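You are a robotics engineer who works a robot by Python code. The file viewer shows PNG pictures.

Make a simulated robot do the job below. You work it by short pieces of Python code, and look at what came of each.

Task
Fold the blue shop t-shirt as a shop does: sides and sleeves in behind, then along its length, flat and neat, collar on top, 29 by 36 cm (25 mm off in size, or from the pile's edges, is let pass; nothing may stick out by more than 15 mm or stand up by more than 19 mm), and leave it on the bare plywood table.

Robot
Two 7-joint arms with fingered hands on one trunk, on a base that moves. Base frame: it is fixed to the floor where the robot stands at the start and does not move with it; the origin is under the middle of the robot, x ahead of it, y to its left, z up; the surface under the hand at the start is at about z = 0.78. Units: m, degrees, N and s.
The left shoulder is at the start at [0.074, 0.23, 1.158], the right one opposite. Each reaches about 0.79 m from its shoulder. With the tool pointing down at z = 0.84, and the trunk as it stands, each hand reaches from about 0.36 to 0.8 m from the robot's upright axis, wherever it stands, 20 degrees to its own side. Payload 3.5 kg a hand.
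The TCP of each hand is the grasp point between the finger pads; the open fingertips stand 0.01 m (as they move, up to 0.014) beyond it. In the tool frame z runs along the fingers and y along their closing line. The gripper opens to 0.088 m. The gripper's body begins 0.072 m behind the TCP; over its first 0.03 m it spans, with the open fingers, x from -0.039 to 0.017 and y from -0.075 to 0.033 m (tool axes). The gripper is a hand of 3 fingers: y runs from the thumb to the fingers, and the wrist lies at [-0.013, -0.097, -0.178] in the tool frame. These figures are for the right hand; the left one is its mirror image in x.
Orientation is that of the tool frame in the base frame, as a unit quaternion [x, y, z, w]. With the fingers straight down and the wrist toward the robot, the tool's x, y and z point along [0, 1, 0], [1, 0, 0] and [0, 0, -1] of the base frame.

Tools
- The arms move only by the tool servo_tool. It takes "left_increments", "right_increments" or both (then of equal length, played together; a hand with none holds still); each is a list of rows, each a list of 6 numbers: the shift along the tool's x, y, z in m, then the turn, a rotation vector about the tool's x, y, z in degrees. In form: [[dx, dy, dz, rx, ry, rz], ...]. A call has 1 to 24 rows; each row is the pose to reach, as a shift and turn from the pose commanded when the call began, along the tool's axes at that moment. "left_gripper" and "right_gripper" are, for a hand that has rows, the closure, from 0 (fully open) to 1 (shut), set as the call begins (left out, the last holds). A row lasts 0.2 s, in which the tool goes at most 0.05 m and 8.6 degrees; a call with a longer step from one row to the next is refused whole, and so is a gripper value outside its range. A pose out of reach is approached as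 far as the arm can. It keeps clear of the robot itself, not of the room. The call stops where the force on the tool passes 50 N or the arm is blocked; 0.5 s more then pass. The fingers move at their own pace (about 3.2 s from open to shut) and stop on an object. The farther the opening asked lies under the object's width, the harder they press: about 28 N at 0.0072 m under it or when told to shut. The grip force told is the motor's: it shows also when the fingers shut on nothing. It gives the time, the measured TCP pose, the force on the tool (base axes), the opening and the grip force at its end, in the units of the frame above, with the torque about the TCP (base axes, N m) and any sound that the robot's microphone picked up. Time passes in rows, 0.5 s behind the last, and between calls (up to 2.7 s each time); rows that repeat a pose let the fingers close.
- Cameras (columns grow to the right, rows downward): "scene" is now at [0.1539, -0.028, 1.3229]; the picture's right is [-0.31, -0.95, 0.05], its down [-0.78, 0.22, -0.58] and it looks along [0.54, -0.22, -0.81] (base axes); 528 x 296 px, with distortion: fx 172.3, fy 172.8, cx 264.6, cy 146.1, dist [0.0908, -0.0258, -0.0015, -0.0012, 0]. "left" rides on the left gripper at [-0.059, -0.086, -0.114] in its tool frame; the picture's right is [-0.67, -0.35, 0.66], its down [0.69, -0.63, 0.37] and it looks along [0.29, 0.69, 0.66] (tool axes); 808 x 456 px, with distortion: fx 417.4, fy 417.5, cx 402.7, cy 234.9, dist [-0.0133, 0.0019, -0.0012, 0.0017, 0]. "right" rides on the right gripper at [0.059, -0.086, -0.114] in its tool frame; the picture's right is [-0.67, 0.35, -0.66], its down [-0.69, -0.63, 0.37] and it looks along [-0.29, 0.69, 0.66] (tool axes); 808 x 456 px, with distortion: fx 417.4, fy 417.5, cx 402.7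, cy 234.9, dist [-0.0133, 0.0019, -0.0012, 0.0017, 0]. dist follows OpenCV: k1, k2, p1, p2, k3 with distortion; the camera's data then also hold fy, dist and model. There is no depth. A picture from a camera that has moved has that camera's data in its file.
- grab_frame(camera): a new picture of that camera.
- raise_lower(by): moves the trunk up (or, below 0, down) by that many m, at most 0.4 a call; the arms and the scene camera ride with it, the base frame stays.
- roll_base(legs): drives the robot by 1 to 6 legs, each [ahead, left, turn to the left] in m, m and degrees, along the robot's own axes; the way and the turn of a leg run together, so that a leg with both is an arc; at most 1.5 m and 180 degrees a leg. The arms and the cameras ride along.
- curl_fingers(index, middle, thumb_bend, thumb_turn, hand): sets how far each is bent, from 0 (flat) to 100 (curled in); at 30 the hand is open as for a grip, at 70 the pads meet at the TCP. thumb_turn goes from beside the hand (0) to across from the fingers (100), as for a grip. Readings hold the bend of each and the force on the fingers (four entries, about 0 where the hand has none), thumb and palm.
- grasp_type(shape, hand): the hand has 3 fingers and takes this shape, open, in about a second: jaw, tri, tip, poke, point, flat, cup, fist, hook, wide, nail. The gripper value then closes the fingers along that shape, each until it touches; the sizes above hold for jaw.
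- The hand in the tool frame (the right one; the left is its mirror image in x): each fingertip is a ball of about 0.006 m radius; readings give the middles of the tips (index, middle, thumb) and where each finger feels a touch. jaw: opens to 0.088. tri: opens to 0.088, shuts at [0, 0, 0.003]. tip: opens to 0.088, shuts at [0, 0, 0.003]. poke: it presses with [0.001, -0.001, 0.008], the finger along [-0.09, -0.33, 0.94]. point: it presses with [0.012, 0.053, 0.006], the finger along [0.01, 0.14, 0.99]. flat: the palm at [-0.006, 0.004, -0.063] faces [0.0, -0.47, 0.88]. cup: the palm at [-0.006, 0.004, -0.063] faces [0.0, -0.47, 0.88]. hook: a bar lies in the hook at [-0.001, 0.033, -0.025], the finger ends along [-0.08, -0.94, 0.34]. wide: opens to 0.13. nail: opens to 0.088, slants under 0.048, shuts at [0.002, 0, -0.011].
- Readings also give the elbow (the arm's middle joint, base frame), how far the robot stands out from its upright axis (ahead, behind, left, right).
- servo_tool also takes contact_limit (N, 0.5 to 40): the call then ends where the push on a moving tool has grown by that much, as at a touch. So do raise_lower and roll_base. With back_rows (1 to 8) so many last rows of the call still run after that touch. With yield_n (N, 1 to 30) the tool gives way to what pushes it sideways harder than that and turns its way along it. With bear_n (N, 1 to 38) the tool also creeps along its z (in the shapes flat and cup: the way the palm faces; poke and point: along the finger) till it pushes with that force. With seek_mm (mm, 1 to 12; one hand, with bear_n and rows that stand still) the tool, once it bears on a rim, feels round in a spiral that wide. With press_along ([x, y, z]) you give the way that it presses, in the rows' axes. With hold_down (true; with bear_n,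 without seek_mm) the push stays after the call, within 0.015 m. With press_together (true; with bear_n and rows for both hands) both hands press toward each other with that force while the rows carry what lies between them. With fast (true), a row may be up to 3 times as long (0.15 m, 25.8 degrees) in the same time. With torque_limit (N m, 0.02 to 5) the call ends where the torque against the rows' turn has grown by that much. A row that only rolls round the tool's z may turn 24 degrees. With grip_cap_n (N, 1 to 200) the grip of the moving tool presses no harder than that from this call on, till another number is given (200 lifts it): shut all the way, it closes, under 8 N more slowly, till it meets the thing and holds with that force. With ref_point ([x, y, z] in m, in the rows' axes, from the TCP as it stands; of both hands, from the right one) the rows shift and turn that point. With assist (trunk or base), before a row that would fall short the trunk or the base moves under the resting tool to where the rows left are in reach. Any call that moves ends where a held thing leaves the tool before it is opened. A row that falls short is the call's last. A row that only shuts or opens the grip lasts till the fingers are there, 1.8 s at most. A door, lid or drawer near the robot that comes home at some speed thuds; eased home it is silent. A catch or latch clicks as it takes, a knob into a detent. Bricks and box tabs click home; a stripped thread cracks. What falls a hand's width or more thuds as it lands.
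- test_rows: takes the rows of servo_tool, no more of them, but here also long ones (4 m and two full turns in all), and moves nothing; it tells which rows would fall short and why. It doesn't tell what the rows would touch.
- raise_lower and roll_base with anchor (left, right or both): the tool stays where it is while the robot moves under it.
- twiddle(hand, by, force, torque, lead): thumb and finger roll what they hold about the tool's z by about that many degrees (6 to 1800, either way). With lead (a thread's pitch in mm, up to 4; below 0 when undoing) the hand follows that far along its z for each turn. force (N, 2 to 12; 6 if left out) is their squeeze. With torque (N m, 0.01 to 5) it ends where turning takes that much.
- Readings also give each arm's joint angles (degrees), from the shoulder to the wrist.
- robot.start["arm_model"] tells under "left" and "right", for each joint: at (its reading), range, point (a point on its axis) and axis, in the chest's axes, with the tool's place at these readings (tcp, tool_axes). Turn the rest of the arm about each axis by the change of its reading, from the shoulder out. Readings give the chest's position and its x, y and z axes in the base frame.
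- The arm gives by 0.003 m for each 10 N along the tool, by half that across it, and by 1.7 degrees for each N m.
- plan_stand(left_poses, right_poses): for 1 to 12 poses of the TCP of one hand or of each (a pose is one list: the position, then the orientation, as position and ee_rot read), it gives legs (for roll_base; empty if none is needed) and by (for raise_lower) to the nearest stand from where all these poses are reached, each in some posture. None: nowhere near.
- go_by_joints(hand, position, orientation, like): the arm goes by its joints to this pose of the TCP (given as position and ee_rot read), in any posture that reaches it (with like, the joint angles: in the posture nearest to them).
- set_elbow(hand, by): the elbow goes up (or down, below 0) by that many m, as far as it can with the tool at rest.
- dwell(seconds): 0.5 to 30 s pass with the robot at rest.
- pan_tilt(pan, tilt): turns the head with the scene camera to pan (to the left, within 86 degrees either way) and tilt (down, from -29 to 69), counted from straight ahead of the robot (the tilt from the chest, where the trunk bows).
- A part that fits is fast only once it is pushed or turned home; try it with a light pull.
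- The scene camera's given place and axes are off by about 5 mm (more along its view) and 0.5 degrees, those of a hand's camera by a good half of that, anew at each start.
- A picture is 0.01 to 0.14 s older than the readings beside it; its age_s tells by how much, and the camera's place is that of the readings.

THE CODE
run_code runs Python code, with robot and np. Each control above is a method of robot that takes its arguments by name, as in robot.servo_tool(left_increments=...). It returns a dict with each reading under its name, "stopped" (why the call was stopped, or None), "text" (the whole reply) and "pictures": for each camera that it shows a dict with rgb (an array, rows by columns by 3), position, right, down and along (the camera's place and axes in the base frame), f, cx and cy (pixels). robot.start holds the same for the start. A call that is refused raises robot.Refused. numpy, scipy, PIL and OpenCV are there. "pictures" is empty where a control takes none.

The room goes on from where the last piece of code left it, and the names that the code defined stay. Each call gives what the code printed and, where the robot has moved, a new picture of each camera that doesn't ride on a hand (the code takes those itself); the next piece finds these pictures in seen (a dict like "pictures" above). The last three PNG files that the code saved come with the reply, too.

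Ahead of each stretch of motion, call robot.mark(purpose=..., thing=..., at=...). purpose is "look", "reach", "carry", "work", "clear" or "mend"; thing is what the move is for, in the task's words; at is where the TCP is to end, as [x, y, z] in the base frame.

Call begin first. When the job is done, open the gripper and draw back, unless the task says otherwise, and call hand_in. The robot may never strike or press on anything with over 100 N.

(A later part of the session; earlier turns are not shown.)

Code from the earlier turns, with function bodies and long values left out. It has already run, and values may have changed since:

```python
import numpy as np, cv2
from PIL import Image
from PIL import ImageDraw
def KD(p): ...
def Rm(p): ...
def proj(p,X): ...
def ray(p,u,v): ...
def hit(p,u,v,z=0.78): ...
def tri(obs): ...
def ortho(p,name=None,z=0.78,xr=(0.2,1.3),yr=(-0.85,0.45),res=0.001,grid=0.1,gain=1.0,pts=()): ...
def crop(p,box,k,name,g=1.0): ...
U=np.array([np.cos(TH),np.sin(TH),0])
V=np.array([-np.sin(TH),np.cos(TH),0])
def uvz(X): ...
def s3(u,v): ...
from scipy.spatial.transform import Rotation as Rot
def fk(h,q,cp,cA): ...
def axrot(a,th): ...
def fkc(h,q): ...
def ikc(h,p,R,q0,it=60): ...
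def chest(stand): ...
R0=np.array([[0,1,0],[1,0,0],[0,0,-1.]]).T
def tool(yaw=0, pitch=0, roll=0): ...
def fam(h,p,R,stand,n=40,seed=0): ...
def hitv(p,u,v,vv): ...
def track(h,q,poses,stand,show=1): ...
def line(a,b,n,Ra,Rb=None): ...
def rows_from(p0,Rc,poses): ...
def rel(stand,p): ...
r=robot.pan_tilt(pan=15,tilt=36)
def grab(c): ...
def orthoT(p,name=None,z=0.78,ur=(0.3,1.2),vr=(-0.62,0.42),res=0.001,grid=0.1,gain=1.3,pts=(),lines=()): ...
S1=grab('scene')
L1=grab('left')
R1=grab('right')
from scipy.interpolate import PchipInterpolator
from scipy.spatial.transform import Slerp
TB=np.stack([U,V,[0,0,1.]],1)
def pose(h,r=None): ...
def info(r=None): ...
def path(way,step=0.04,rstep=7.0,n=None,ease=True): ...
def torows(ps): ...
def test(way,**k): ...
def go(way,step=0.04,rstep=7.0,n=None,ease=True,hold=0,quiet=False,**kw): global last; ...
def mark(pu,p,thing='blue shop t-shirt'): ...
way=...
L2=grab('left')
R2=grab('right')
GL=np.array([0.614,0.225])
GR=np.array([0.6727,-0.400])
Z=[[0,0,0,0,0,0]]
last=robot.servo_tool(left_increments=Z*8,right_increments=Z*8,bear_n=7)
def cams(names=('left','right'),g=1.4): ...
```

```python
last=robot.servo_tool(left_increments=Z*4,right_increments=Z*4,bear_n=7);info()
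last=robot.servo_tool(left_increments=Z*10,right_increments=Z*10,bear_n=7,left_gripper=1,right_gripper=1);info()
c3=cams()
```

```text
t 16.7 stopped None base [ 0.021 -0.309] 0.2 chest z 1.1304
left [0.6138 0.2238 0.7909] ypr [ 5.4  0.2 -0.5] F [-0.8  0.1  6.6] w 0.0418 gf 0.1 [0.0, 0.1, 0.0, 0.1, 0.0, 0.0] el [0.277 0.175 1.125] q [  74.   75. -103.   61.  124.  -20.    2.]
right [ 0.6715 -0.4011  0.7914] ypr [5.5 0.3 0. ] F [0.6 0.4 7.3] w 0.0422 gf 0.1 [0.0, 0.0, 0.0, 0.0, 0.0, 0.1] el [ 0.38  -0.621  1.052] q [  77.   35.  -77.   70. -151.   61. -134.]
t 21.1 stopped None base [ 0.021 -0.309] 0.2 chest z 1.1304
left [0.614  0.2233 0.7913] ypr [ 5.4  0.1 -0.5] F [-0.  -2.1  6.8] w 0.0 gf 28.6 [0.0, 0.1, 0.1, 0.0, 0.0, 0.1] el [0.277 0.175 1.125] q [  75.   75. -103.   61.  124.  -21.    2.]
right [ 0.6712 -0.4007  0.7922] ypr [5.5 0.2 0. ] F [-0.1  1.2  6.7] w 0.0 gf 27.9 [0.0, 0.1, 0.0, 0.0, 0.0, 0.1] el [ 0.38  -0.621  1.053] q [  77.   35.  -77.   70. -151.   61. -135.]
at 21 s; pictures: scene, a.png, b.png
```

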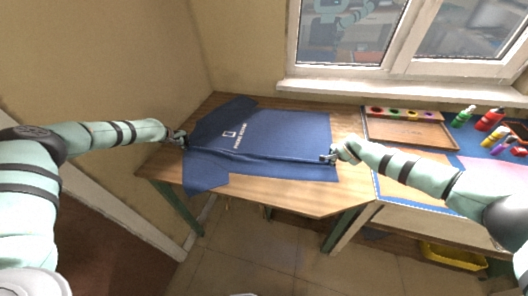

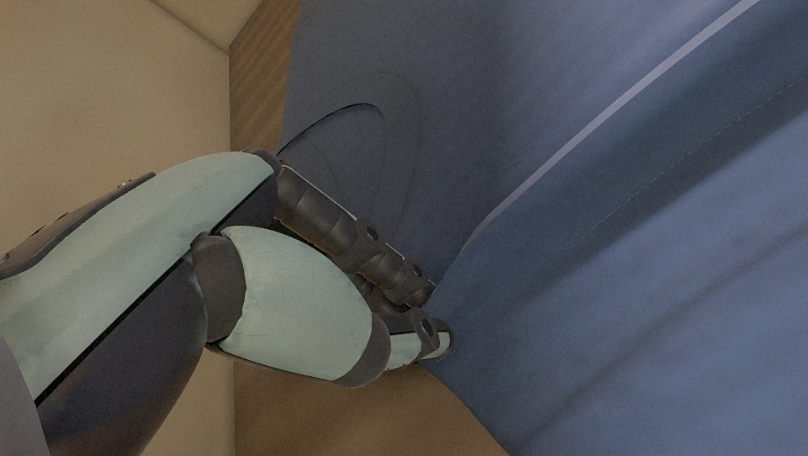

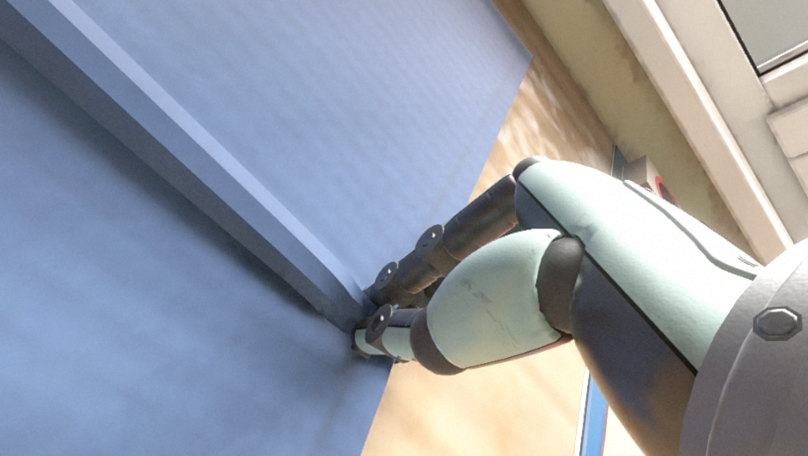

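```python
pL,_=pose('left');pR,_=pose('right');D0=np.linalg.norm((pL-pR)[:2]);print(D0)
def pair(c,ang,z,D=None,pit=0):
    D=D or D0;a=np.radians(ang);e=np.array([-np.sin(a),np.cos(a)])
    return (np.r_[np.array(c)+e*D/2,z],tool(ang,pit)),(np.r_[np.array(c)-e*D/2,z],tool(ang,pit))
def pway(lst):
    a=[pair(*x) for x in lst];return {'left':[x[0] for x in a],'right':[x[1] for x in a]}
c0=(pL+pR)[:2]/2;print(c0)
mark('work',(0.61,0.22,0.89))
go(pway([(c0,5.3,0.89,D0+0.002)]),step=0.02)
c3=cams(('left','right','scene'))
```

```text
0.6265762284032166
[ 0.64256805 -0.08872822]
t 23.0 stopped None base [ 0.021 -0.309] 0.2 chest z 1.1302
left [0.6138 0.2247 0.886 ] ypr [5.5 0.2 0. ] F [ 1.1 -1.2 -0.3] w 0.0 gf 27.4 [0.1, 0.1, 0.1, 0.0, 0.0, 0.1] el [0.251 0.188 1.183] q [  88.   85. -106.   71.  117.  -31.   14.]
right [ 0.6725 -0.4021  0.8862] ypr [ 5.5 -0.5 -0.1] F [-0.3  0.1 -0.5] w 0.0 gf 27.6 [0.0, 0.0, 0.0, 0.0, 0.1, 0.0] el [ 0.387 -0.639  1.113] q [  87.   42.  -77.   78. -144.   70. -139.]
at 24 s; pictures: scene, a.png, b.png, c.png
```

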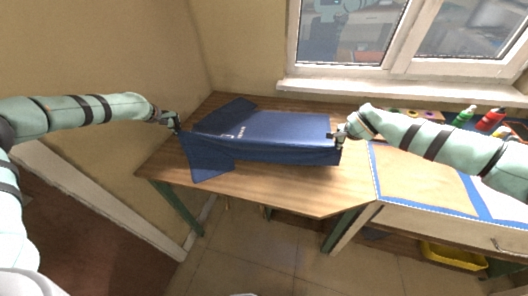

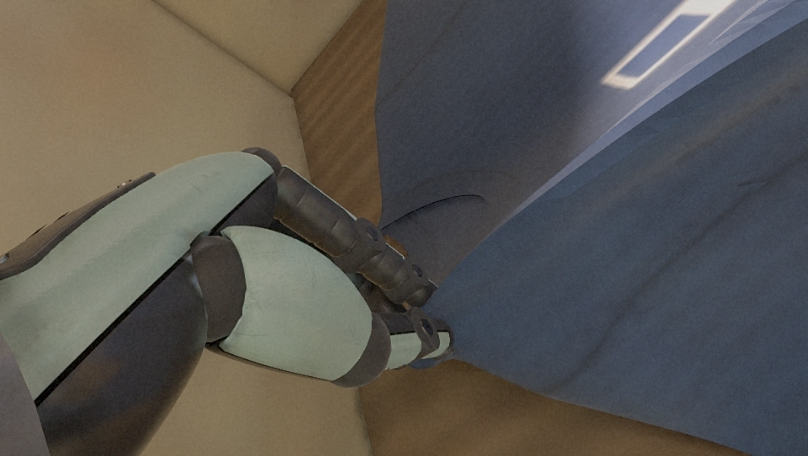

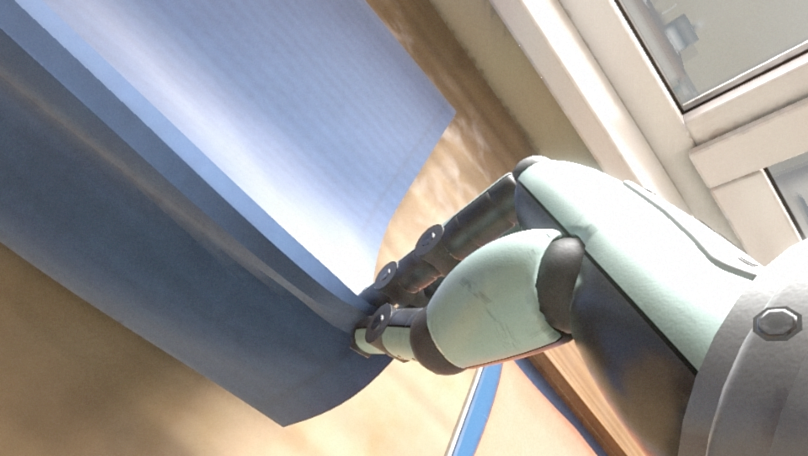

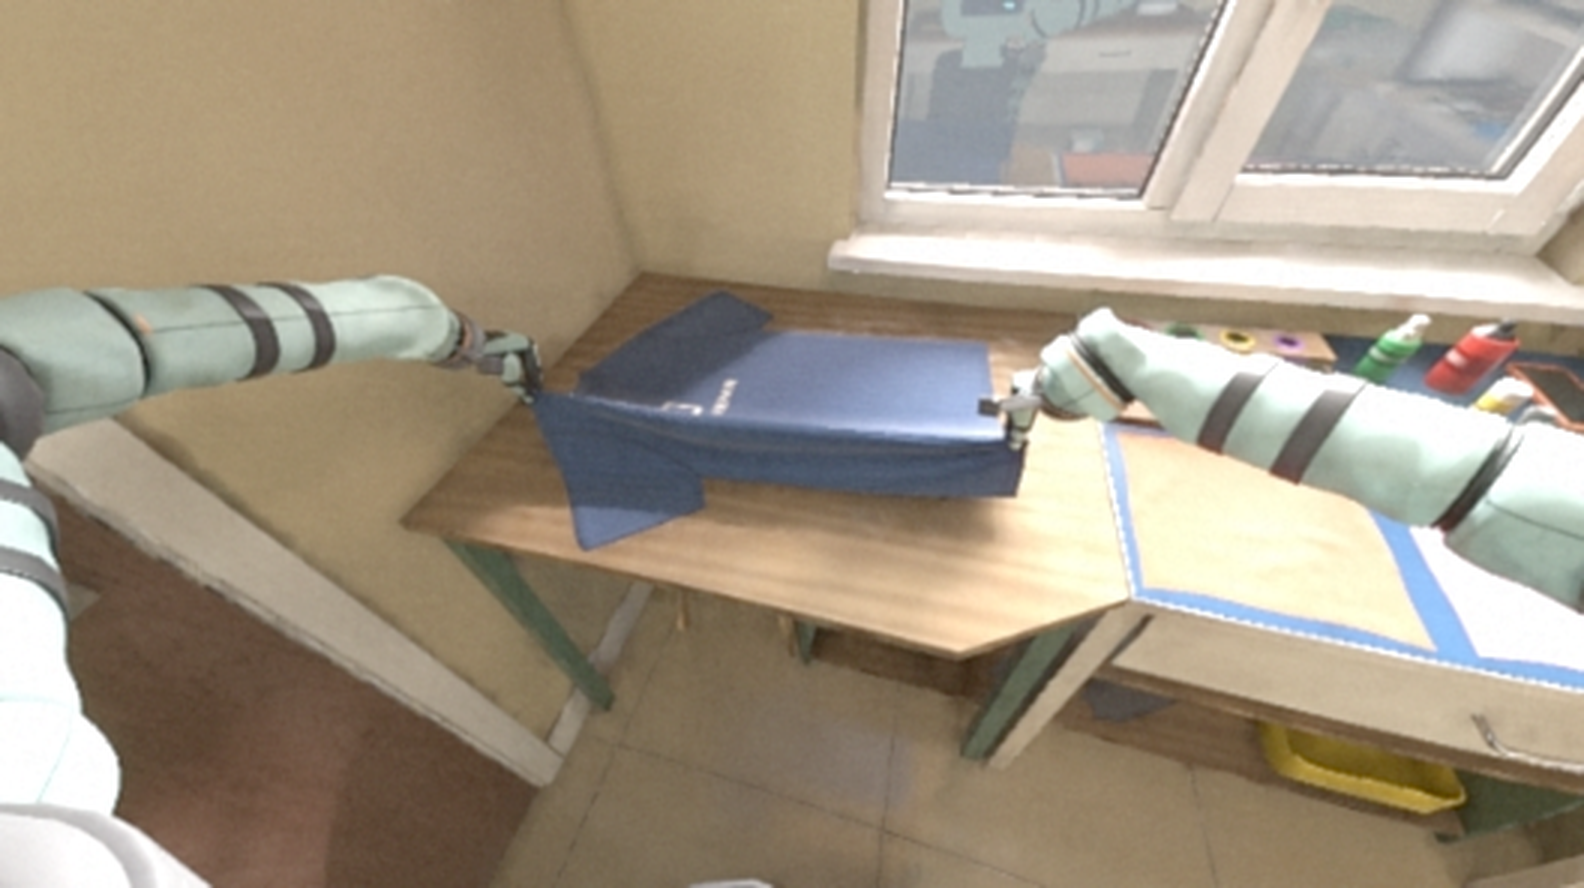

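```python
def summary(h,p,R,stand,n=24):
    f=fam(h,p,R,stand,n)
    neg=[o for o in f if o[0][5]<0];pos=[o for o in f if o[0][5]>=0]
    s=lambda L:(f"{len(L)} el_v[{min(o[1][1] for o in L):.2f},{max(o[1][1] for o in L):.2f}] z[{min(o[1][2] for o in L):.2f},{max(o[1][2] for o in L):.2f}] j4 {L[0][0][3]:.0f} j5[{min(o[0][4] for o in L):.0f},{max(o[0][4] for o in L):.0f}] j7[{min(o[0][6] for o in L):.0f},{max(o[0][6] for o in L):.0f}]" if L else '-')
    return 'neg '+s(neg)+' | pos '+s(pos)
for stand in [(0.25,-0.12,0,0),(0.25,-0.2,0,0),(0.22,-0.2,15,0)]:
    print(stand)
    for yaw in (45,90): print(' R near',yaw,summary('right',(0.68,0.18,0.79),tool(yaw),stand))
    for yaw in (-45,0,45,90): print(' L far',yaw,summary('left',(0.92,0.18,0.79),tool(yaw),stand))
    for yaw in (45,90): print(' R near end',yaw,summary('right',(0.68,-0.43,0.8),tool(yaw),stand))
    for yaw in (-90,-45,0): print(' L far end',yaw,summary('left',(0.92,-0.43,0.8),tool(yaw),stand))
```

```text
(0.25, -0.12, 0, 0)
 R near 45 neg 2 el_v[-0.16,-0.16] z[1.05,1.06] j4 42 j5[65,72] j7[64,66] | pos 5 el_v[-0.17,-0.16] z[1.02,1.06] j4 42 j5[-162,-132] j7[-156,-140]
 R near 90 neg - | pos -
 L far -45 neg 9 el_v[0.13,0.25] z[0.99,1.10] j4 36 j5[-162,136] j7[-67,-34] | pos 5 el_v[0.13,0.22] z[0.99,1.11] j4 37 j5[2,162] j7[71,86]
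 L far 0 neg 10 el_v[0.03,0.29] z[0.92,1.12] j4 63 j5[-53,71] j7[-64,52] | pos 10 el_v[0.03,0.28] z[0.92,1.16] j4 63 j5[-152,162] j7[-170,148]
 L far 45 neg 8 el_v[0.01,0.22] z[0.94,1.00] j4 58 j5[-54,49] j7[40,103] | pos 8 el_v[0.01,0.24] z[0.94,1.16] j4 58 j5[-162,161] j7[-163,-87]
 L far 90 neg - | pos -
 R near end 45 neg 9 el_v[-0.61,-0.23] z[0.84,1.21] j4 114 j5[-58,90] j7[-87,144] | pos 5 el_v[-0.61,-0.25] z[0.84,1.21] j4 114 j5[-162,162] j7[-170,72]
 R near end 90 neg 6 el_v[-0.57,-0.27] z[0.87,1.06] j4 96 j5[-10,132] j7[-112,-7] | pos 7 el_v[-0.62,-0.26] z[0.89,1.21] j4 95 j5[-162,49] j7[-56,83]
 L far end -90 neg - | pos -
 L far end -45 neg - | pos -
 L far end 0 neg - | pos -
(0.25, -0.2, 0, 0)
 R near 45 neg - | pos -
 R near 90 neg - | pos -
 L far -45 neg - | pos -
 L far 0 neg 10 el_v[0.01,0.22] z[0.94,1.09] j4 56 j5[-42,94] j7[-56,32] | pos 5 el_v[0.01,0.20] z[0.94,1.15] j4 56 j5[-82,162] j7[-163,170]
 L far 45 neg 9 el_v[-0.02,0.17] z[0.94,1.00] j4 54 j5[-49,47] j7[30,91] | pos 8 el_v[-0.01,0.19] z[0.94,1.15] j4 54 j5[-162,162] j7[-168,-95]
 L far 90 neg - | pos -
 R near end 45 neg 8 el_v[-0.70,-0.34] z[0.83,1.17] j4 119 j5[43,80] j7[-12,55] | pos 7 el_v[-0.71,-0.44] z[0.83,1.19] j4 119 j5[-162,162] j7[-170,87]
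 R near end 90 neg 7 el_v[-0.64,-0.28] z[0.85,1.22] j4 102 j5[-162,124] j7[-117,-1] | pos 4 el_v[-0.68,-0.50] z[0.85,1.20] j4 102 j5[-162,162] j7[36,99]
 L far end -90 neg - | pos -
 L far end -45 neg - | pos -
 L far end 0 neg - | pos -
(0.22, -0.2, 15, 0)
 R near 45 neg - | pos -
 R near 90 neg - | pos -
 L far -45 neg - | pos -
 L far 0 neg - | pos -
 L far 45 neg - | pos -
 L far 90 neg - | pos -
 R near end 45 neg 8 el_v[-0.70,-0.23] z[0.83,1.19] j4 124 j5[14,84] j7[-84,73] | pos 9 el_v[-0.70,-0.24] z[0.83,1.21] j4 124 j5[-152,162] j7[-170,80]
 R near end 90 neg 6 el_v[-0.63,-0.26] z[0.85,1.06] j4 107 j5[-7,130] j7[-112,-0] | pos 5 el_v[-0.67,-0.26] z[0.88,1.22] j4 107 j5[-154,51] j7[-57,96]
 L far end -90 neg - | pos -
 L far end -45 neg - | pos -
 L far end 0 neg - | pos -
at 24 s; pictures: none, as the robot has not moved
```

```python
D1=D0+0.008
up=[((0.60,-0.10),3.5,1.06,D1),((0.41,-0.125),0,1.285,D1)]
dn=[((0.42,-0.125),0,1.10,D1),((0.55,-0.135),0,0.95,D1),((0.70,-0.15),0,0.87,D1)]
test(pway(up+dn))
test(pway(up))
```

```text
29 rows: every row is in reach
15 rows: every row is in reach
at 24 s; pictures: scene
```

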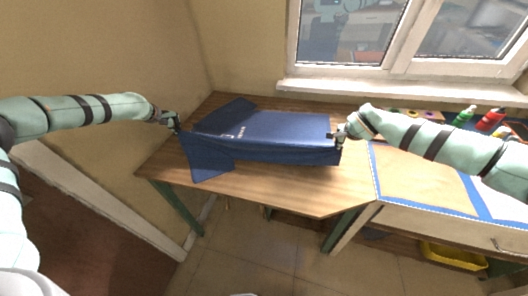

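```python
mark('work',(0.41,0.19,1.285))
go(pway(up),step=0.033)
c3=cams(('left','right','scene'))
```

```text
t 27.5 stopped None base [ 0.021 -0.309] 0.2 chest z 1.1303
left [0.4102 0.1914 1.2859] ypr [ 0.2 -0.3  0.1] F [ 1.1 -2.3 -1.1] w 0.0 gf 28.5 [0.0, 0.0, 0.1, 0.0, 0.0, 0.1] el [0.118 0.21  1.254] q [ 134.  110.  -78.   86.  145. -124.   51.]
right [ 0.4085 -0.4413  1.2841] ypr [ 0.   0.3 -0.2] F [-0.3  0.3 -1. ] w 0.0 gf 27.5 [0.0, 0.0, 0.0, 0.0, 0.1, 0.1] el [ 0.253 -0.712  1.347] q [ 138.   72.  -68.  111. -120.  126. -152.]
at 28 s; pictures: scene, a.png, b.png, c.png
```

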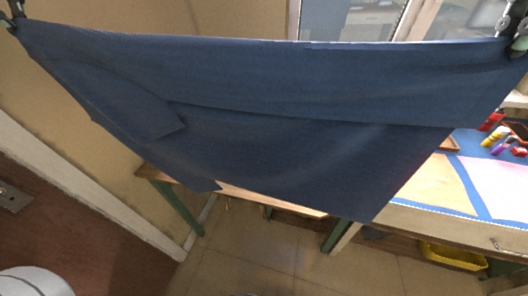

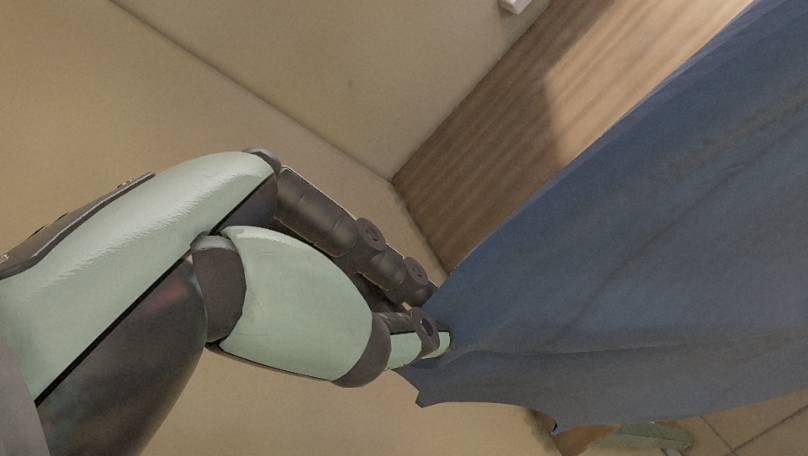

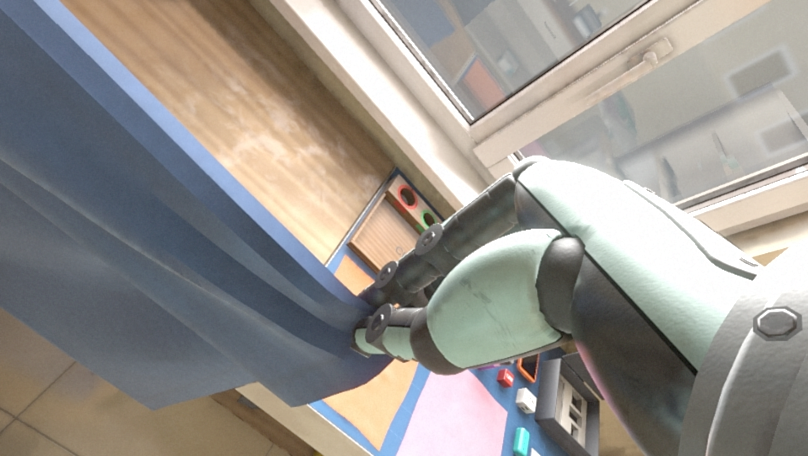

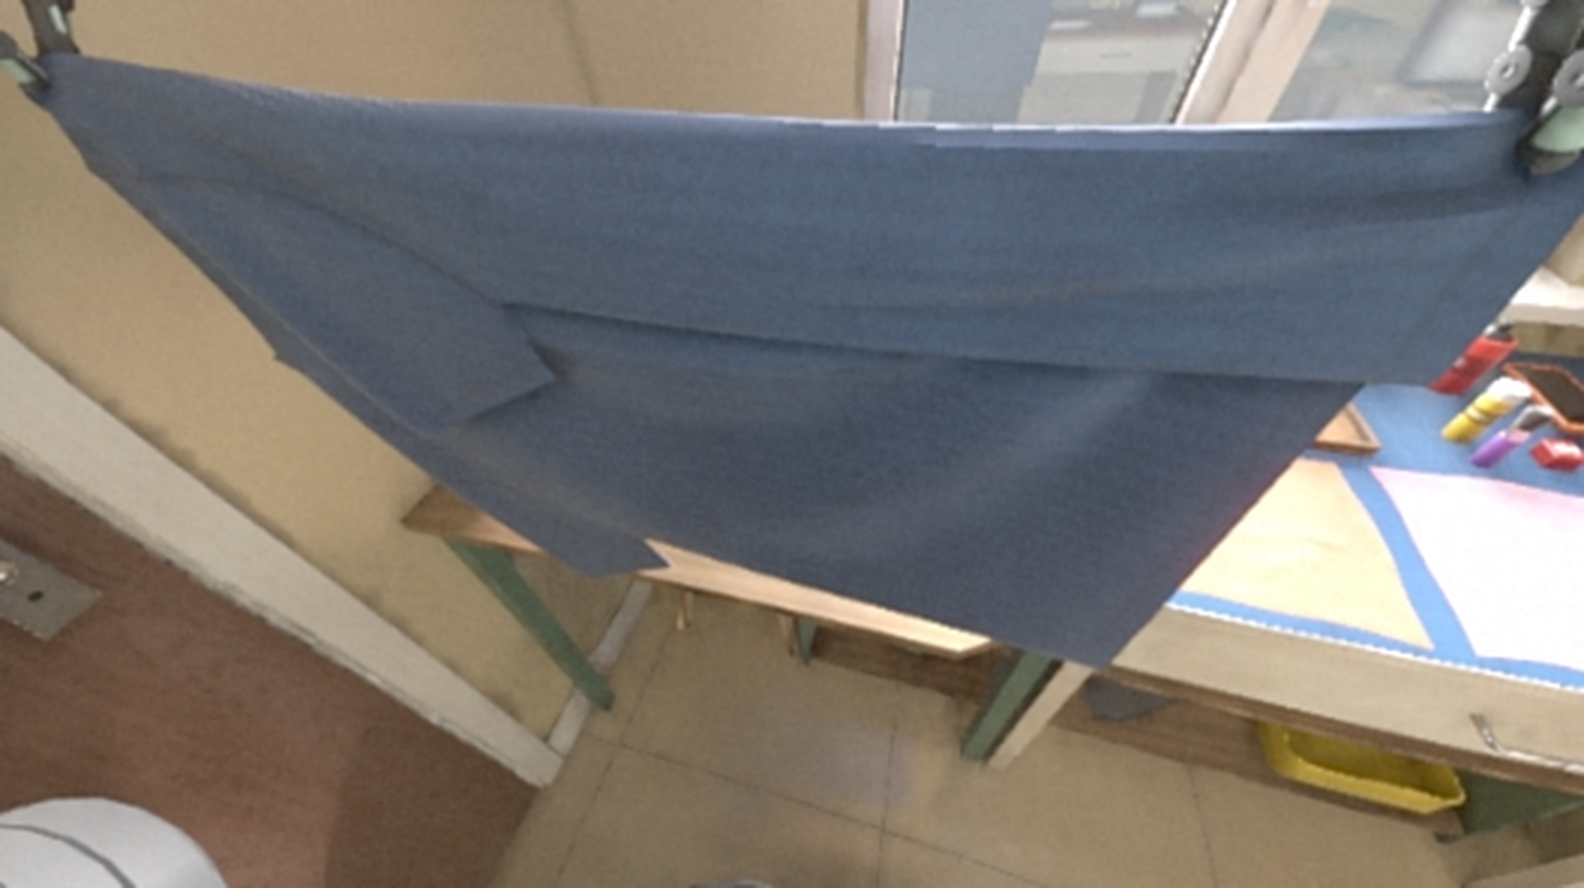

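```python
def sh(way,du,dv=0): return {h:[(np.array(p)-[du,dv,0],R) for p,R in w] for h,w in way.items()}
def cat(*ws): return {h:sum([w[h] for w in ws],[]) for h in ws[0]}
def testw(way):
    print(robot.test_rows(**torows(way))['text'].split('\nleft fingertips')[0].split('\nright fingertips')[0])
dn=[((0.405,-0.135),0,1.11,D1),((0.53,-0.15),0,0.95,D1),((0.70,-0.165),0,0.865,D1)]
for du in (0.17,0.19,0.21):
  for pit in (15,25):
    fin=pway([((0.945,-0.17),0,0.797,D1,pit)])
    s2={'left':[((0.8,0.1,0.9),tool()),((0.475,0.02,0.87),tool()),((0.475,0.02,0.79),tool()),((0.66,0.02,0.98),tool()),((0.88,0.02,0.80),tool())],
        'right':[((0.8,-0.49,0.9),tool()),((0.585,-0.485,0.87),tool()),((0.585,-0.485,0.79),tool()),((0.66,-0.485,0.86),tool()),((0.76,-0.485,0.80),tool())]}
    print(du,pit,end=' ');testw(cat(pway(dn),sh(fin,du),sh(s2,du)))
def vplane(p,u,name,vr=(-0.6,0.35),zr=(0.7,1.35),res=0.001):
    vs=np.arange(vr[1],vr[0],-res);zs=np.arange(zr[1],zr[0],-res);Vv,Zz=np.meshgrid(vs,zs)
    X=u*U+Vv.reshape(-1,1)*V+Zz.reshape(-1,1)*np.array([0,0,1.])
    uv=np.nan_to_num(proj(p,X),nan=-10).astype(np.float32)
    im=cv2.remap(p['rgb'],uv[:,0].reshape(Vv.shape),uv[:,1].reshape(Vv.shape),cv2.INTER_CUBIC)
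    I=Image.fromarray((255*(im/255.)**(1/1.5)).astype(np.uint8));D=ImageDraw.Draw(I,'RGBA')
    for z in np.arange(0.7,1.35,0.1): D.line([(0,(zr[1]-z)/res),(I.width,(zr[1]-z)/res)],fill=(255,255,0,60));D.text((2,(zr[1]-z)/res),f'{z:.1f}')
    for v in np.arange(-0.6,0.35,0.1): D.line([((vr[1]-v)/res,0),((vr[1]-v)/res,I.height)],fill=(255,255,0,60));D.text(((vr[1]-v)/res,2),f'{v:.1f}')
    I.save(name)
vplane(c3['scene'],0.41,'a.png')
```

```text
0.17 15 left hand would fall short: row 4, 6, 7, 8 (row 4: the arm is stretched; short by 0.038 m and 6.0 degrees; another posture of the arm reaches the last pose; with assist the robot looks for a place from which the rows are in reach)
right hand would fall short: row 6, 7, 8 (row 6: joint 5 at its end (1 is at the shoulder); short by 0.038 m and 0.0 degrees; another posture of the arm reaches the last pose; with assist the robot looks for a place from which the rows are in reach)
0.17 25 left hand would fall short: row 4, 6, 7, 8 (row 4: the arm is stretched; short by 0.017 m and 4.0 degrees; another posture of the arm reaches the last pose; with assist the robot looks for a place from which the rows are in reach)
right hand would fall short: row 4, 6, 7, 8 (row 4: joint 5 at its end (1 is at the shoulder); short by 0.018 m and 5.0 degrees; another posture of the arm reaches the last pose; with assist the robot looks for a place from which the rows are in reach)
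0.19 15 left hand would fall short: row 4, 6, 7, 8, 9 (row 4: the arm is stretched; short by 0.008 m and 1.0 degrees; another posture of the arm reaches the last pose; with assist the robot looks for a place from which the rows are in reach)
right hand would fall short: row 6, 7, 8 (row 6: joint 5 at its end (1 is at the shoulder); short by 0.056 m and 0.0 degrees; another posture of the arm reaches the last pose; with assist the robot looks for a place from which the rows are in reach)
0.19 25 left hand would fall short: row 6, 7, 8, 9 (row 6: joint 4 at its end (1 is at the shoulder); short by 0.087 m and 0.0 degrees; another posture of the arm reaches the last pose; with assist the robot looks for a place from which the rows are in reach)
right hand would fall short: row 4, 5, 6, 7, 8 (row 4: joint 5 at its end (1 is at the shoulder); short by 0.024 m and 7.0 degrees; another posture of the arm reaches the last pose; with assist the robot looks for a place from which the rows are in reach)
0.21 15 left hand would fall short: row 6, 7, 8, 9 (row 6: joint 4 at its end (1 is at the shoulder); short by 0.105 m and 0.0 degrees; another posture of the arm reaches the last pose; with assist the robot looks for a place from which the rows are in reach)
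right hand would fall short: row 6, 7, 8, 9 (row 6: joint 5 at its end (1 is at the shoulder); short by 0.073 m and 0.0 degrees; another posture of the arm reaches the last pose; with assist the robot looks for a place from which the rows are in reach)
0.21 25 left hand would fall short: row 6, 7, 8, 9 (row 6: joint 4 at its end (1 is at the shoulder); short by 0.105 m and 0.0 degrees; another posture of the arm reaches the last pose; with assist the robot looks for a place from which the rows are in reach)
right hand would fall short: row 4, 5, 6, 7, 8, 9 (row 4: joint 5 at its end (1 is at the shoulder); short by 0.023 m and 8.0 degrees; another posture of the arm reaches the last pose; with assist the robot looks for a place from which the rows are in reach)
at 30 s; pictures: scene, a.png
```

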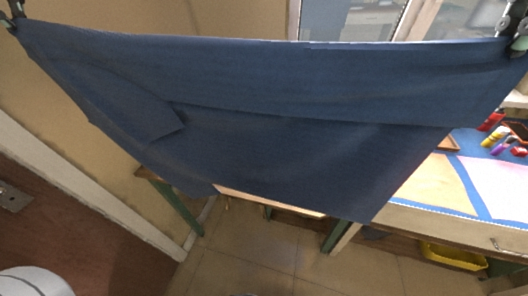

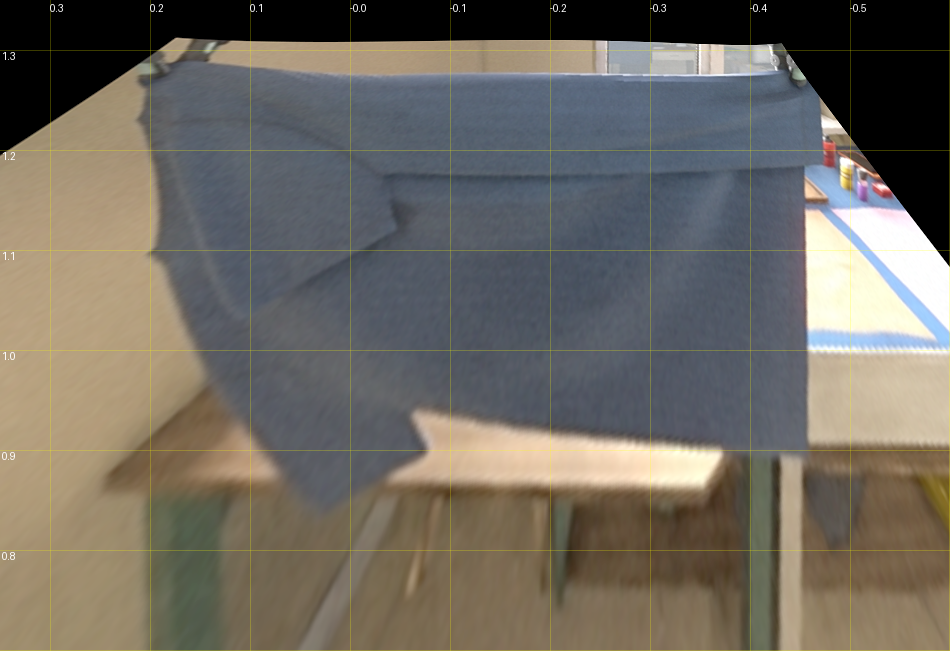

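```python
for du,pit in ((0.21,10),(0.23,0),(0.23,10),(0.25,0)):
    fin=pway([((0.945,-0.17),0,0.797,D1,pit)])
    print(du,pit,end=' ');testw(cat(pway(dn),sh(fin,du)))
fin=pway([((0.945,-0.17),0,0.797,D1,0)])
for du2,dz in ((0.06,0),(0.09,0),(0.12,0),(0.12,0.1)):
    s2={'left':[((0.7,0.1,0.9-dz),tool()),((0.475,0.02,0.87-dz),tool()),((0.475,0.02,0.79-dz),tool()),((0.66,0.02,0.98-dz),tool()),((0.88,0.02,0.80-dz),tool(0,15))],
        'right':[((0.7,-0.49,0.9-dz),tool()),((0.585,-0.485,0.87-dz),tool()),((0.585,-0.485,0.79-dz),tool()),((0.66,-0.485,0.86-dz),tool()),((0.76,-0.485,0.80-dz),tool())]}
    print(du2,dz,end=' ');testw(cat(pway(dn),sh(fin,0.25),sh(s2,du2)))
c3=cams(('left','scene'),g=1.7)
```

```text
0.21 10 every row is in reach
0.23 0 every row is in reach
0.23 10 every row is in reach
0.25 0 every row is in reach
0.06 0 left hand would fall short: row 9 (row 9: the arm is stretched; short by 0.033 m and 2.0 degrees; the last pose is in reach with the trunk moved by -0.1 m; with assist the robot looks for a place from which the rows are in reach)
right hand would fall short: row 7 (row 7: joint 5 at its end (1 is at the shoulder); short by 0.013 m and 0.0 degrees; another posture of the arm reaches the last pose; with assist the robot looks for a place from which the rows are in reach)
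0.09 0 right hand would fall short: row 7, 8 (row 7: joint 5 at its end (1 is at the shoulder); short by 0.047 m and 0.0 degrees; another posture of the arm reaches the last pose; with assist the robot looks for a place from which the rows are in reach)
0.12 0 left hand would fall short: row 6, 7 (row 6: joint 4 at its end (1 is at the shoulder); short by 0.03 m and 0.0 degrees; another posture of the arm reaches the last pose; with assist the robot looks for a place from which the rows are in reach)
right hand would fall short: row 7, 8 (row 7: joint 5 at its end (1 is at the shoulder); short by 0.075 m and 0.0 degrees; another posture of the arm reaches the last pose; with assist the robot looks for a place from which the rows are in reach)
0.12 0.1 left hand would fall short: row 9 (row 9: the arm is stretched; short by 0.018 m and 1.0 degrees; the last pose is in reach with the trunk moved by -0.1 m; with assist the robot looks for a place from which the rows are in reach)
right hand would fall short: row 6, 7, 8, 9 (row 6: joint 5 at its end (1 is at the shoulder); short by 0.076 m and 0.0 degrees; another posture of the arm reaches the last pose; with assist the robot looks for a place from which the rows are in reach)
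at 30 s; pictures: scene, a.png, b.png
```

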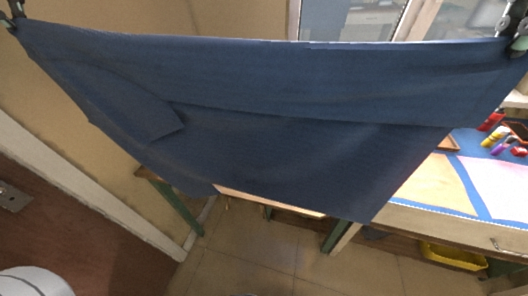

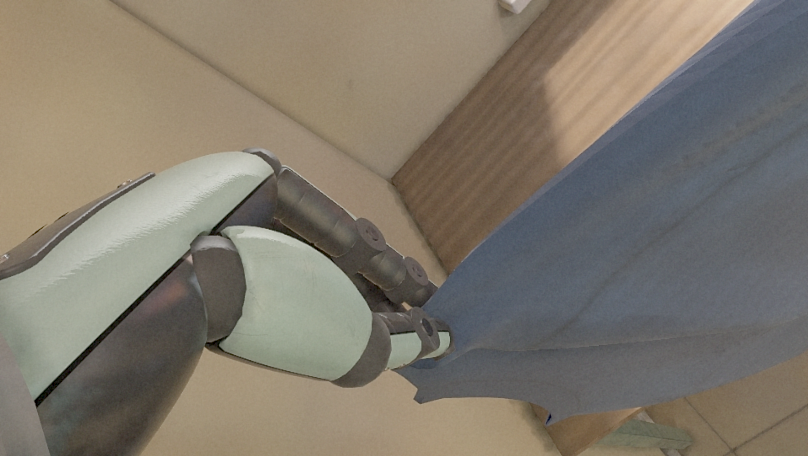

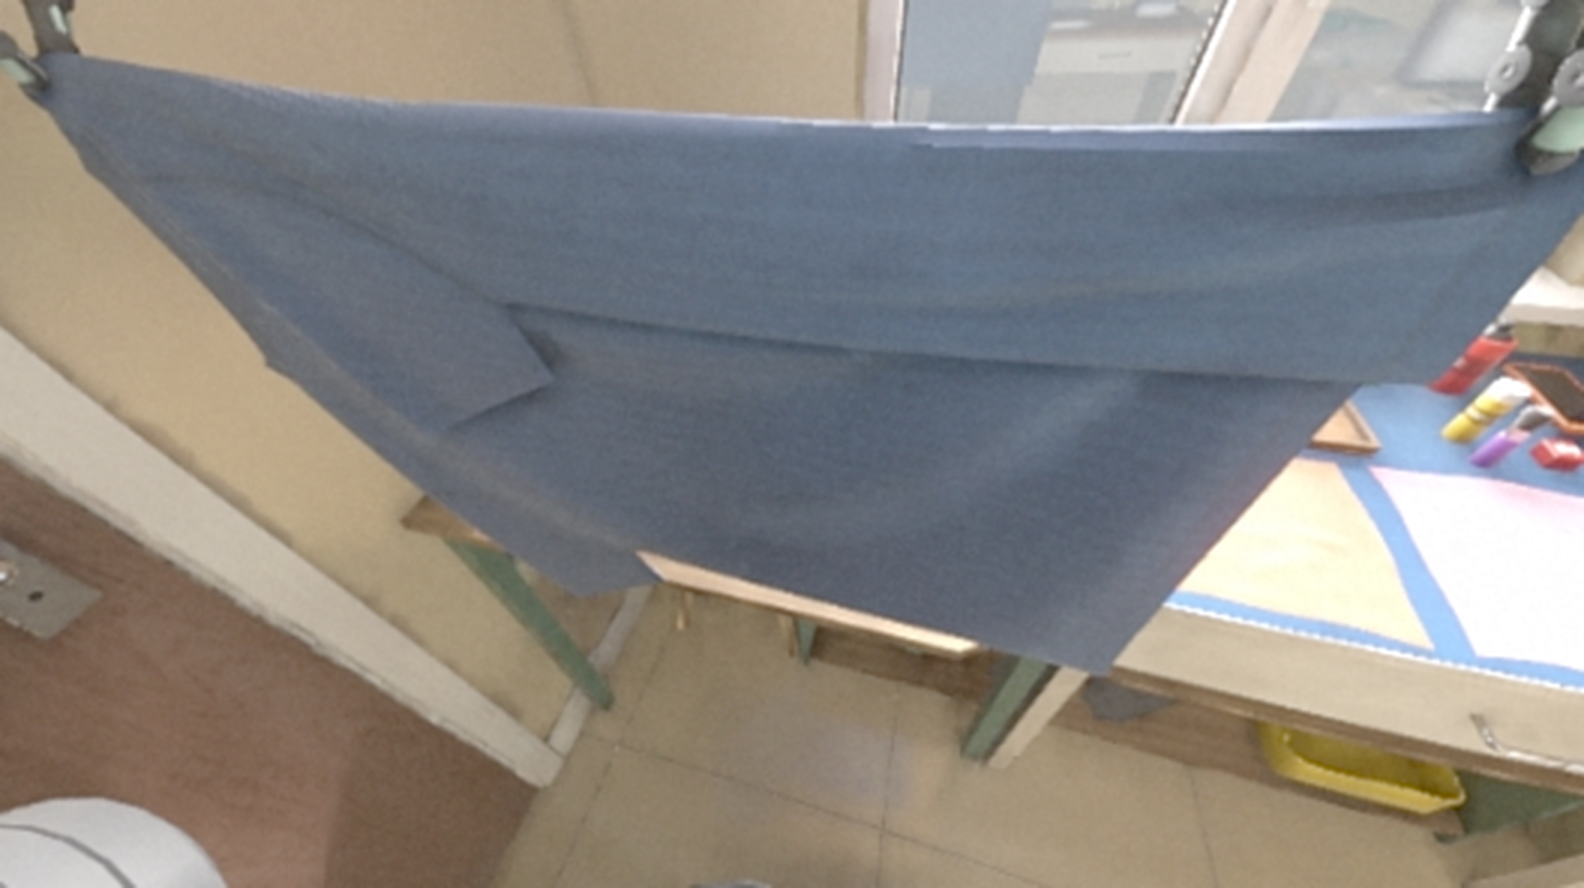

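```python
dn=[((0.40,-0.135),0,1.11,D1),((0.53,-0.15),0,0.95,D1),((0.69,-0.165),0,0.865,D1)]
test(pway(dn),step=0.028)
mark('work',(0.69,0.15,0.865))
go(pway(dn),step=0.028)
c3=cams(('left','right','scene'))
```

```text
23 rows: every row is in reach
t 36.0 stopped None base [ 0.021 -0.309] 0.2 chest z 1.1309
left [0.6912 0.1514 0.8658] ypr [-0.3  0.1 -0.1] F [ 1.6 -1.  -1.1] w 0.0 gf 28.3 [0.1, 0.0, 0.0, 0.0, 0.0, 0.0] el [0.324 0.134 1.151] q [  87.   66. -104.   54.  126.  -34.    6.]
right [ 0.6886 -0.4819  0.8641] ypr [ 0.  -0.3  0.1] F [-0.8  1.6  1.6] w 0.0 gf 28.4 [0.0, 0.0, 0.0, 0.1, 0.0, 0.0] el [ 0.372 -0.673  1.113] q [  84.   48.  -80.   76. -140.   62. -137.]
at 37 s; pictures: scene, a.png, b.png, c.png
```

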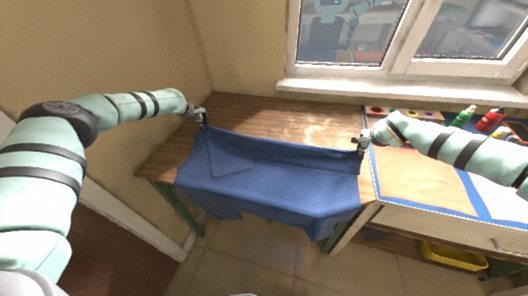

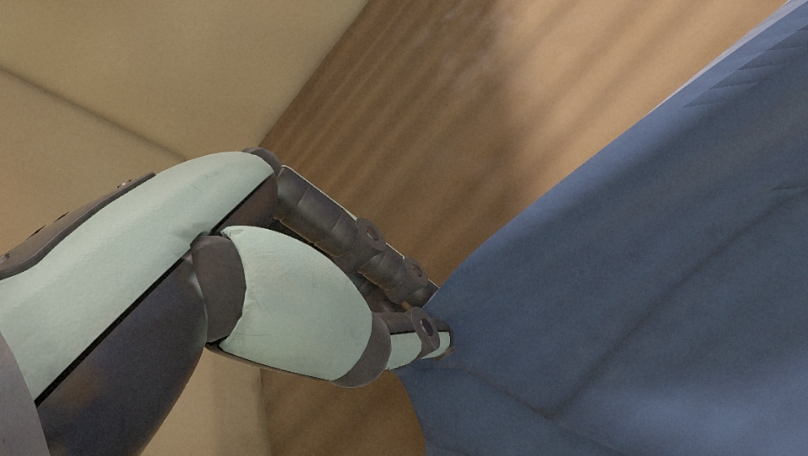

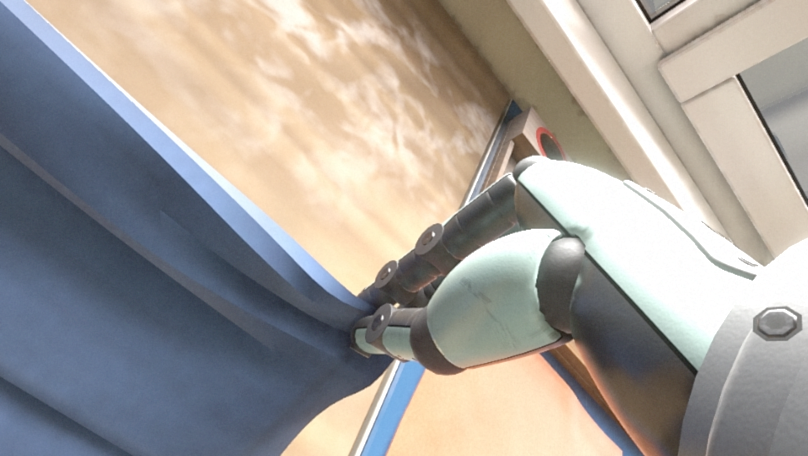

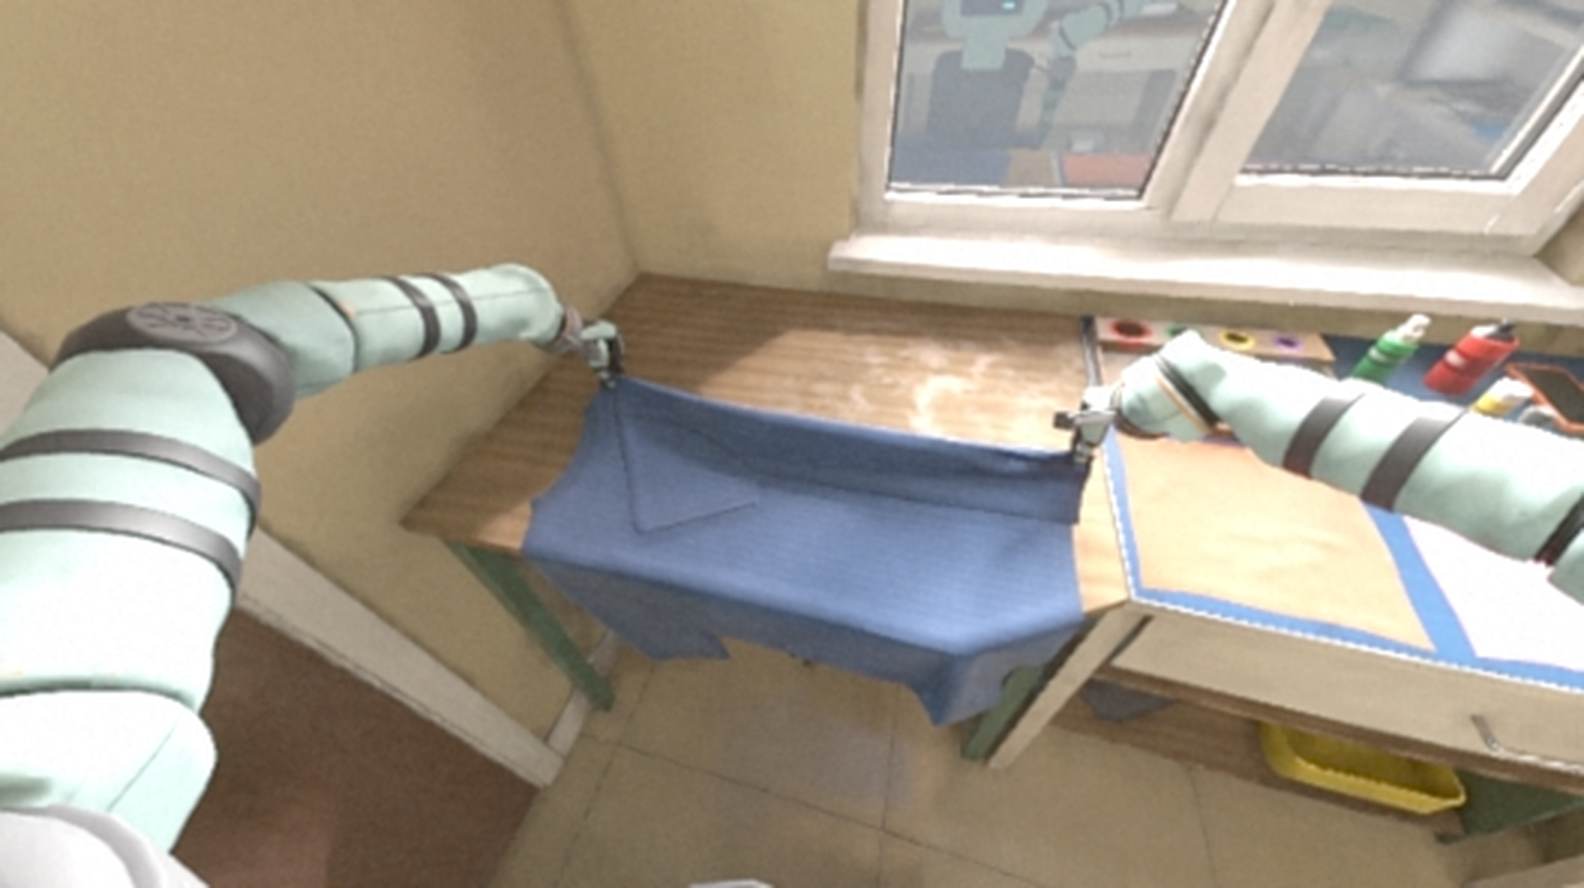

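```python
mark('work',(0.915,0.15,0.865))
last=robot.roll_base(legs=[[0.225,0,0]]);info()
c3=cams(('left','right'));S2=grab('scene');orthoT(S2,'c.png')
```

```text
t 39.0 stopped None base [ 0.242 -0.302] -0.2 chest z 1.1309
left [0.9148 0.1505 0.8657] ypr [-0.6  0.1 -0.1] F [ 1.1 -1.8  0.8] w 0.0 gf 28.3 [0.0, 0.0, 0.0, 0.0, 0.1, 0.0] el [0.546 0.134 1.151] q [  87.   66. -104.   54.  126.  -33.    6.]
right [ 0.9099 -0.4828  0.8644] ypr [-0.3 -0.3  0.1] F [ 0.5  0.8 -0.3] w 0.0 gf 28.4 [0.0, 0.0, 0.0, 0.1, 0.0, 0.1] el [ 0.593 -0.674  1.113] q [  84.   48.  -80.   76. -140.   62. -137.]
at 39 s; pictures: scene, a.png, b.png, c.png
```

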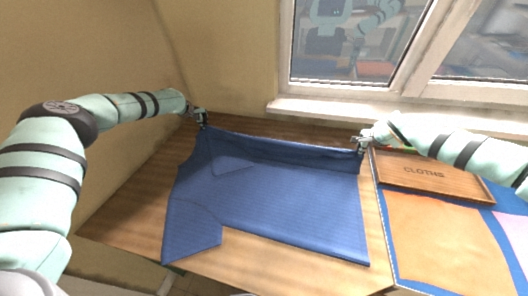

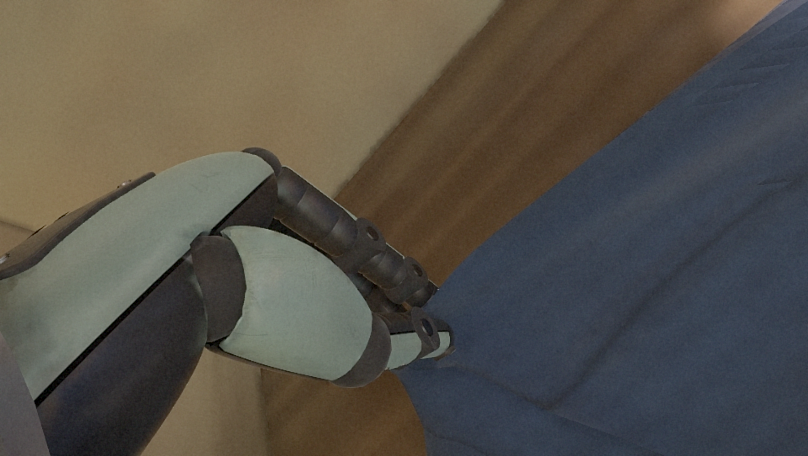

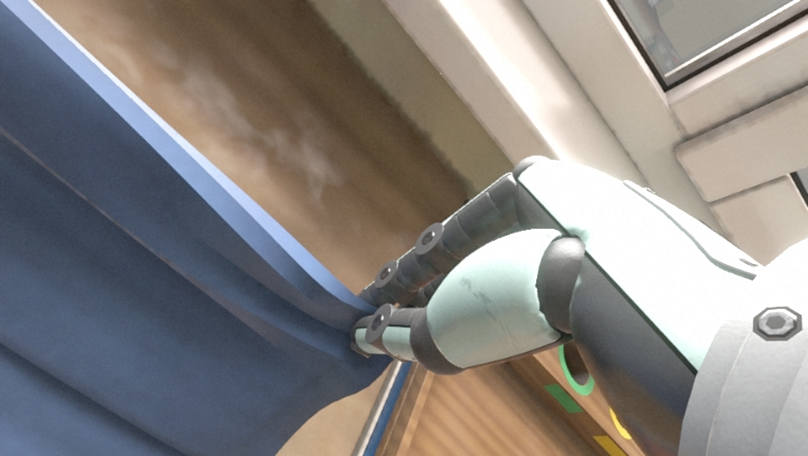

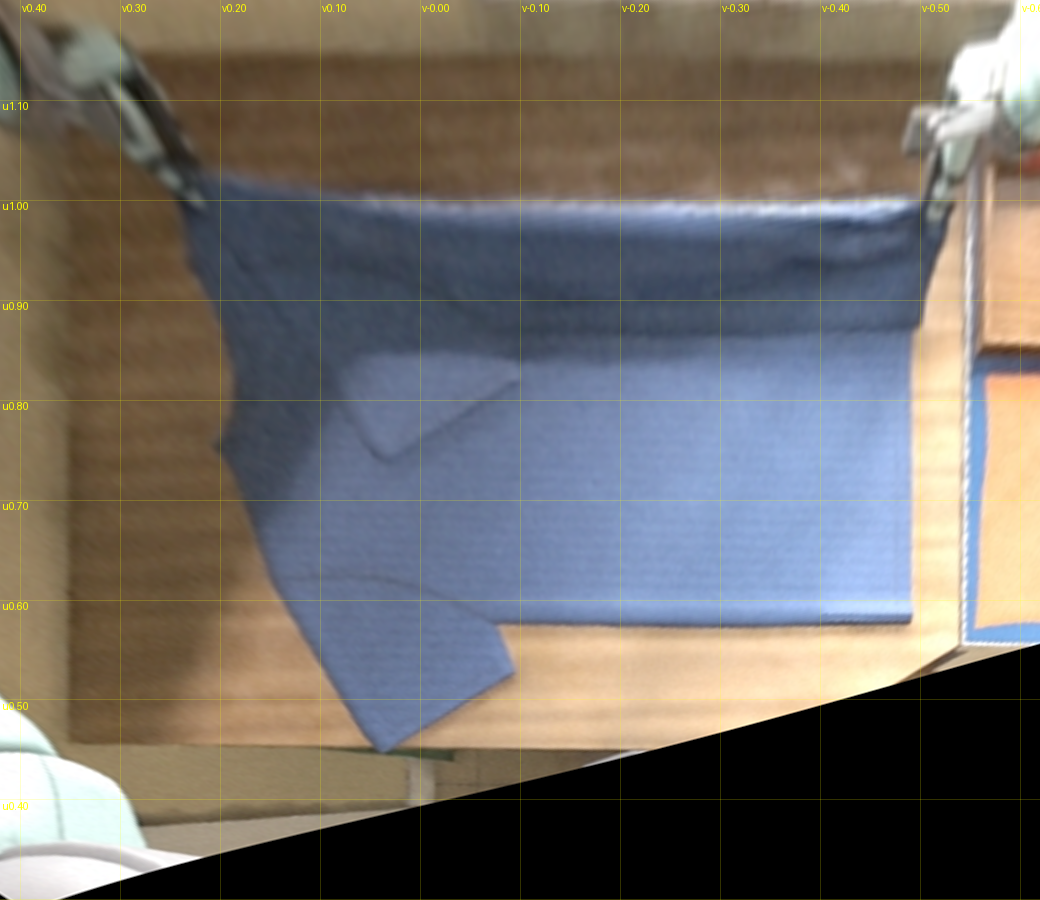

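```python
fin=[((0.937,-0.166),-0.2,0.83,D0+0.005),((0.955,-0.166),-0.1,0.797,D0+0.002)]
test(pway(fin),step=0.02)
mark('work',(0.955,0.148,0.797))
go(pway(fin),step=0.018)
mark('clear',(0.955,0.148,0.86))
last=robot.servo_tool(left_increments=Z*5,right_increments=Z*5,left_gripper=0.62,right_gripper=0.62);info()
c3=cams(('left','right'));S2=grab('scene');orthoT(S2,'c.png')
```

```text
7 rows: left hand would fall short: row 5, 6, 7 (row 5: the arm is stretched; short by 0.003 m and 0.0 degrees; the last pose is in reach with the trunk moved by -0.1 m; with assist the robot looks for a place from which the rows are in reach)
t 41.1 stopped None base [ 0.242 -0.302] -0.2 chest z 1.1316
left [0.9473 0.1492 0.8129] ypr [-0.2 -0.   0. ] F [ 1.5 -1.7  2.4] w 0.0 gf 27.8 [0.1, 0.0, 0.1, 0.0, 0.0, 0.0] el [0.592 0.045 1.063] q [ 77.  42. -88.  10. 142. -46. -18.]
right [ 0.9467 -0.4807  0.8119] ypr [-0.2 -0.   0.2] F [-0.2  0.3 -0.5] w 0.0 gf 28.4 [0.0, 0.1, 0.1, 0.0, 0.0, 0.0] el [ 0.605 -0.628  1.075] q [  81.   37.  -80.   56. -136.   53. -143.]
  > left hand out of reach, approached as far as the arm can: row 5 (row 5: the arm is stretched; short by 0.003 m and 0.0 degrees)
t 43.1 stopped None base [ 0.242 -0.302] -0.2 chest z 1.1316
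left [0.9476 0.1494 0.8133] ypr [-0.2  0.1  0.1] F [ 1.7 -1.3  2.6] w 0.0336 gf 0.0 [0.1, 0.1, 0.0, 0.1, 0.0, 0.0] el [0.592 0.045 1.063] q [ 77.  42. -88.  10. 142. -46. -18.]
right [ 0.9468 -0.481   0.8119] ypr [-0.2 -0.   0.2] F [-0.1 -0.3 -0.2] w 0.035 gf 0.0 [0.1, 0.0, 0.1, 0.0, 0.0, 0.1] el [ 0.605 -0.628  1.075] q [  81.   37.  -80.   56. -136.   53. -143.]
at 43 s; pictures: scene, a.png, b.png, c.png
```

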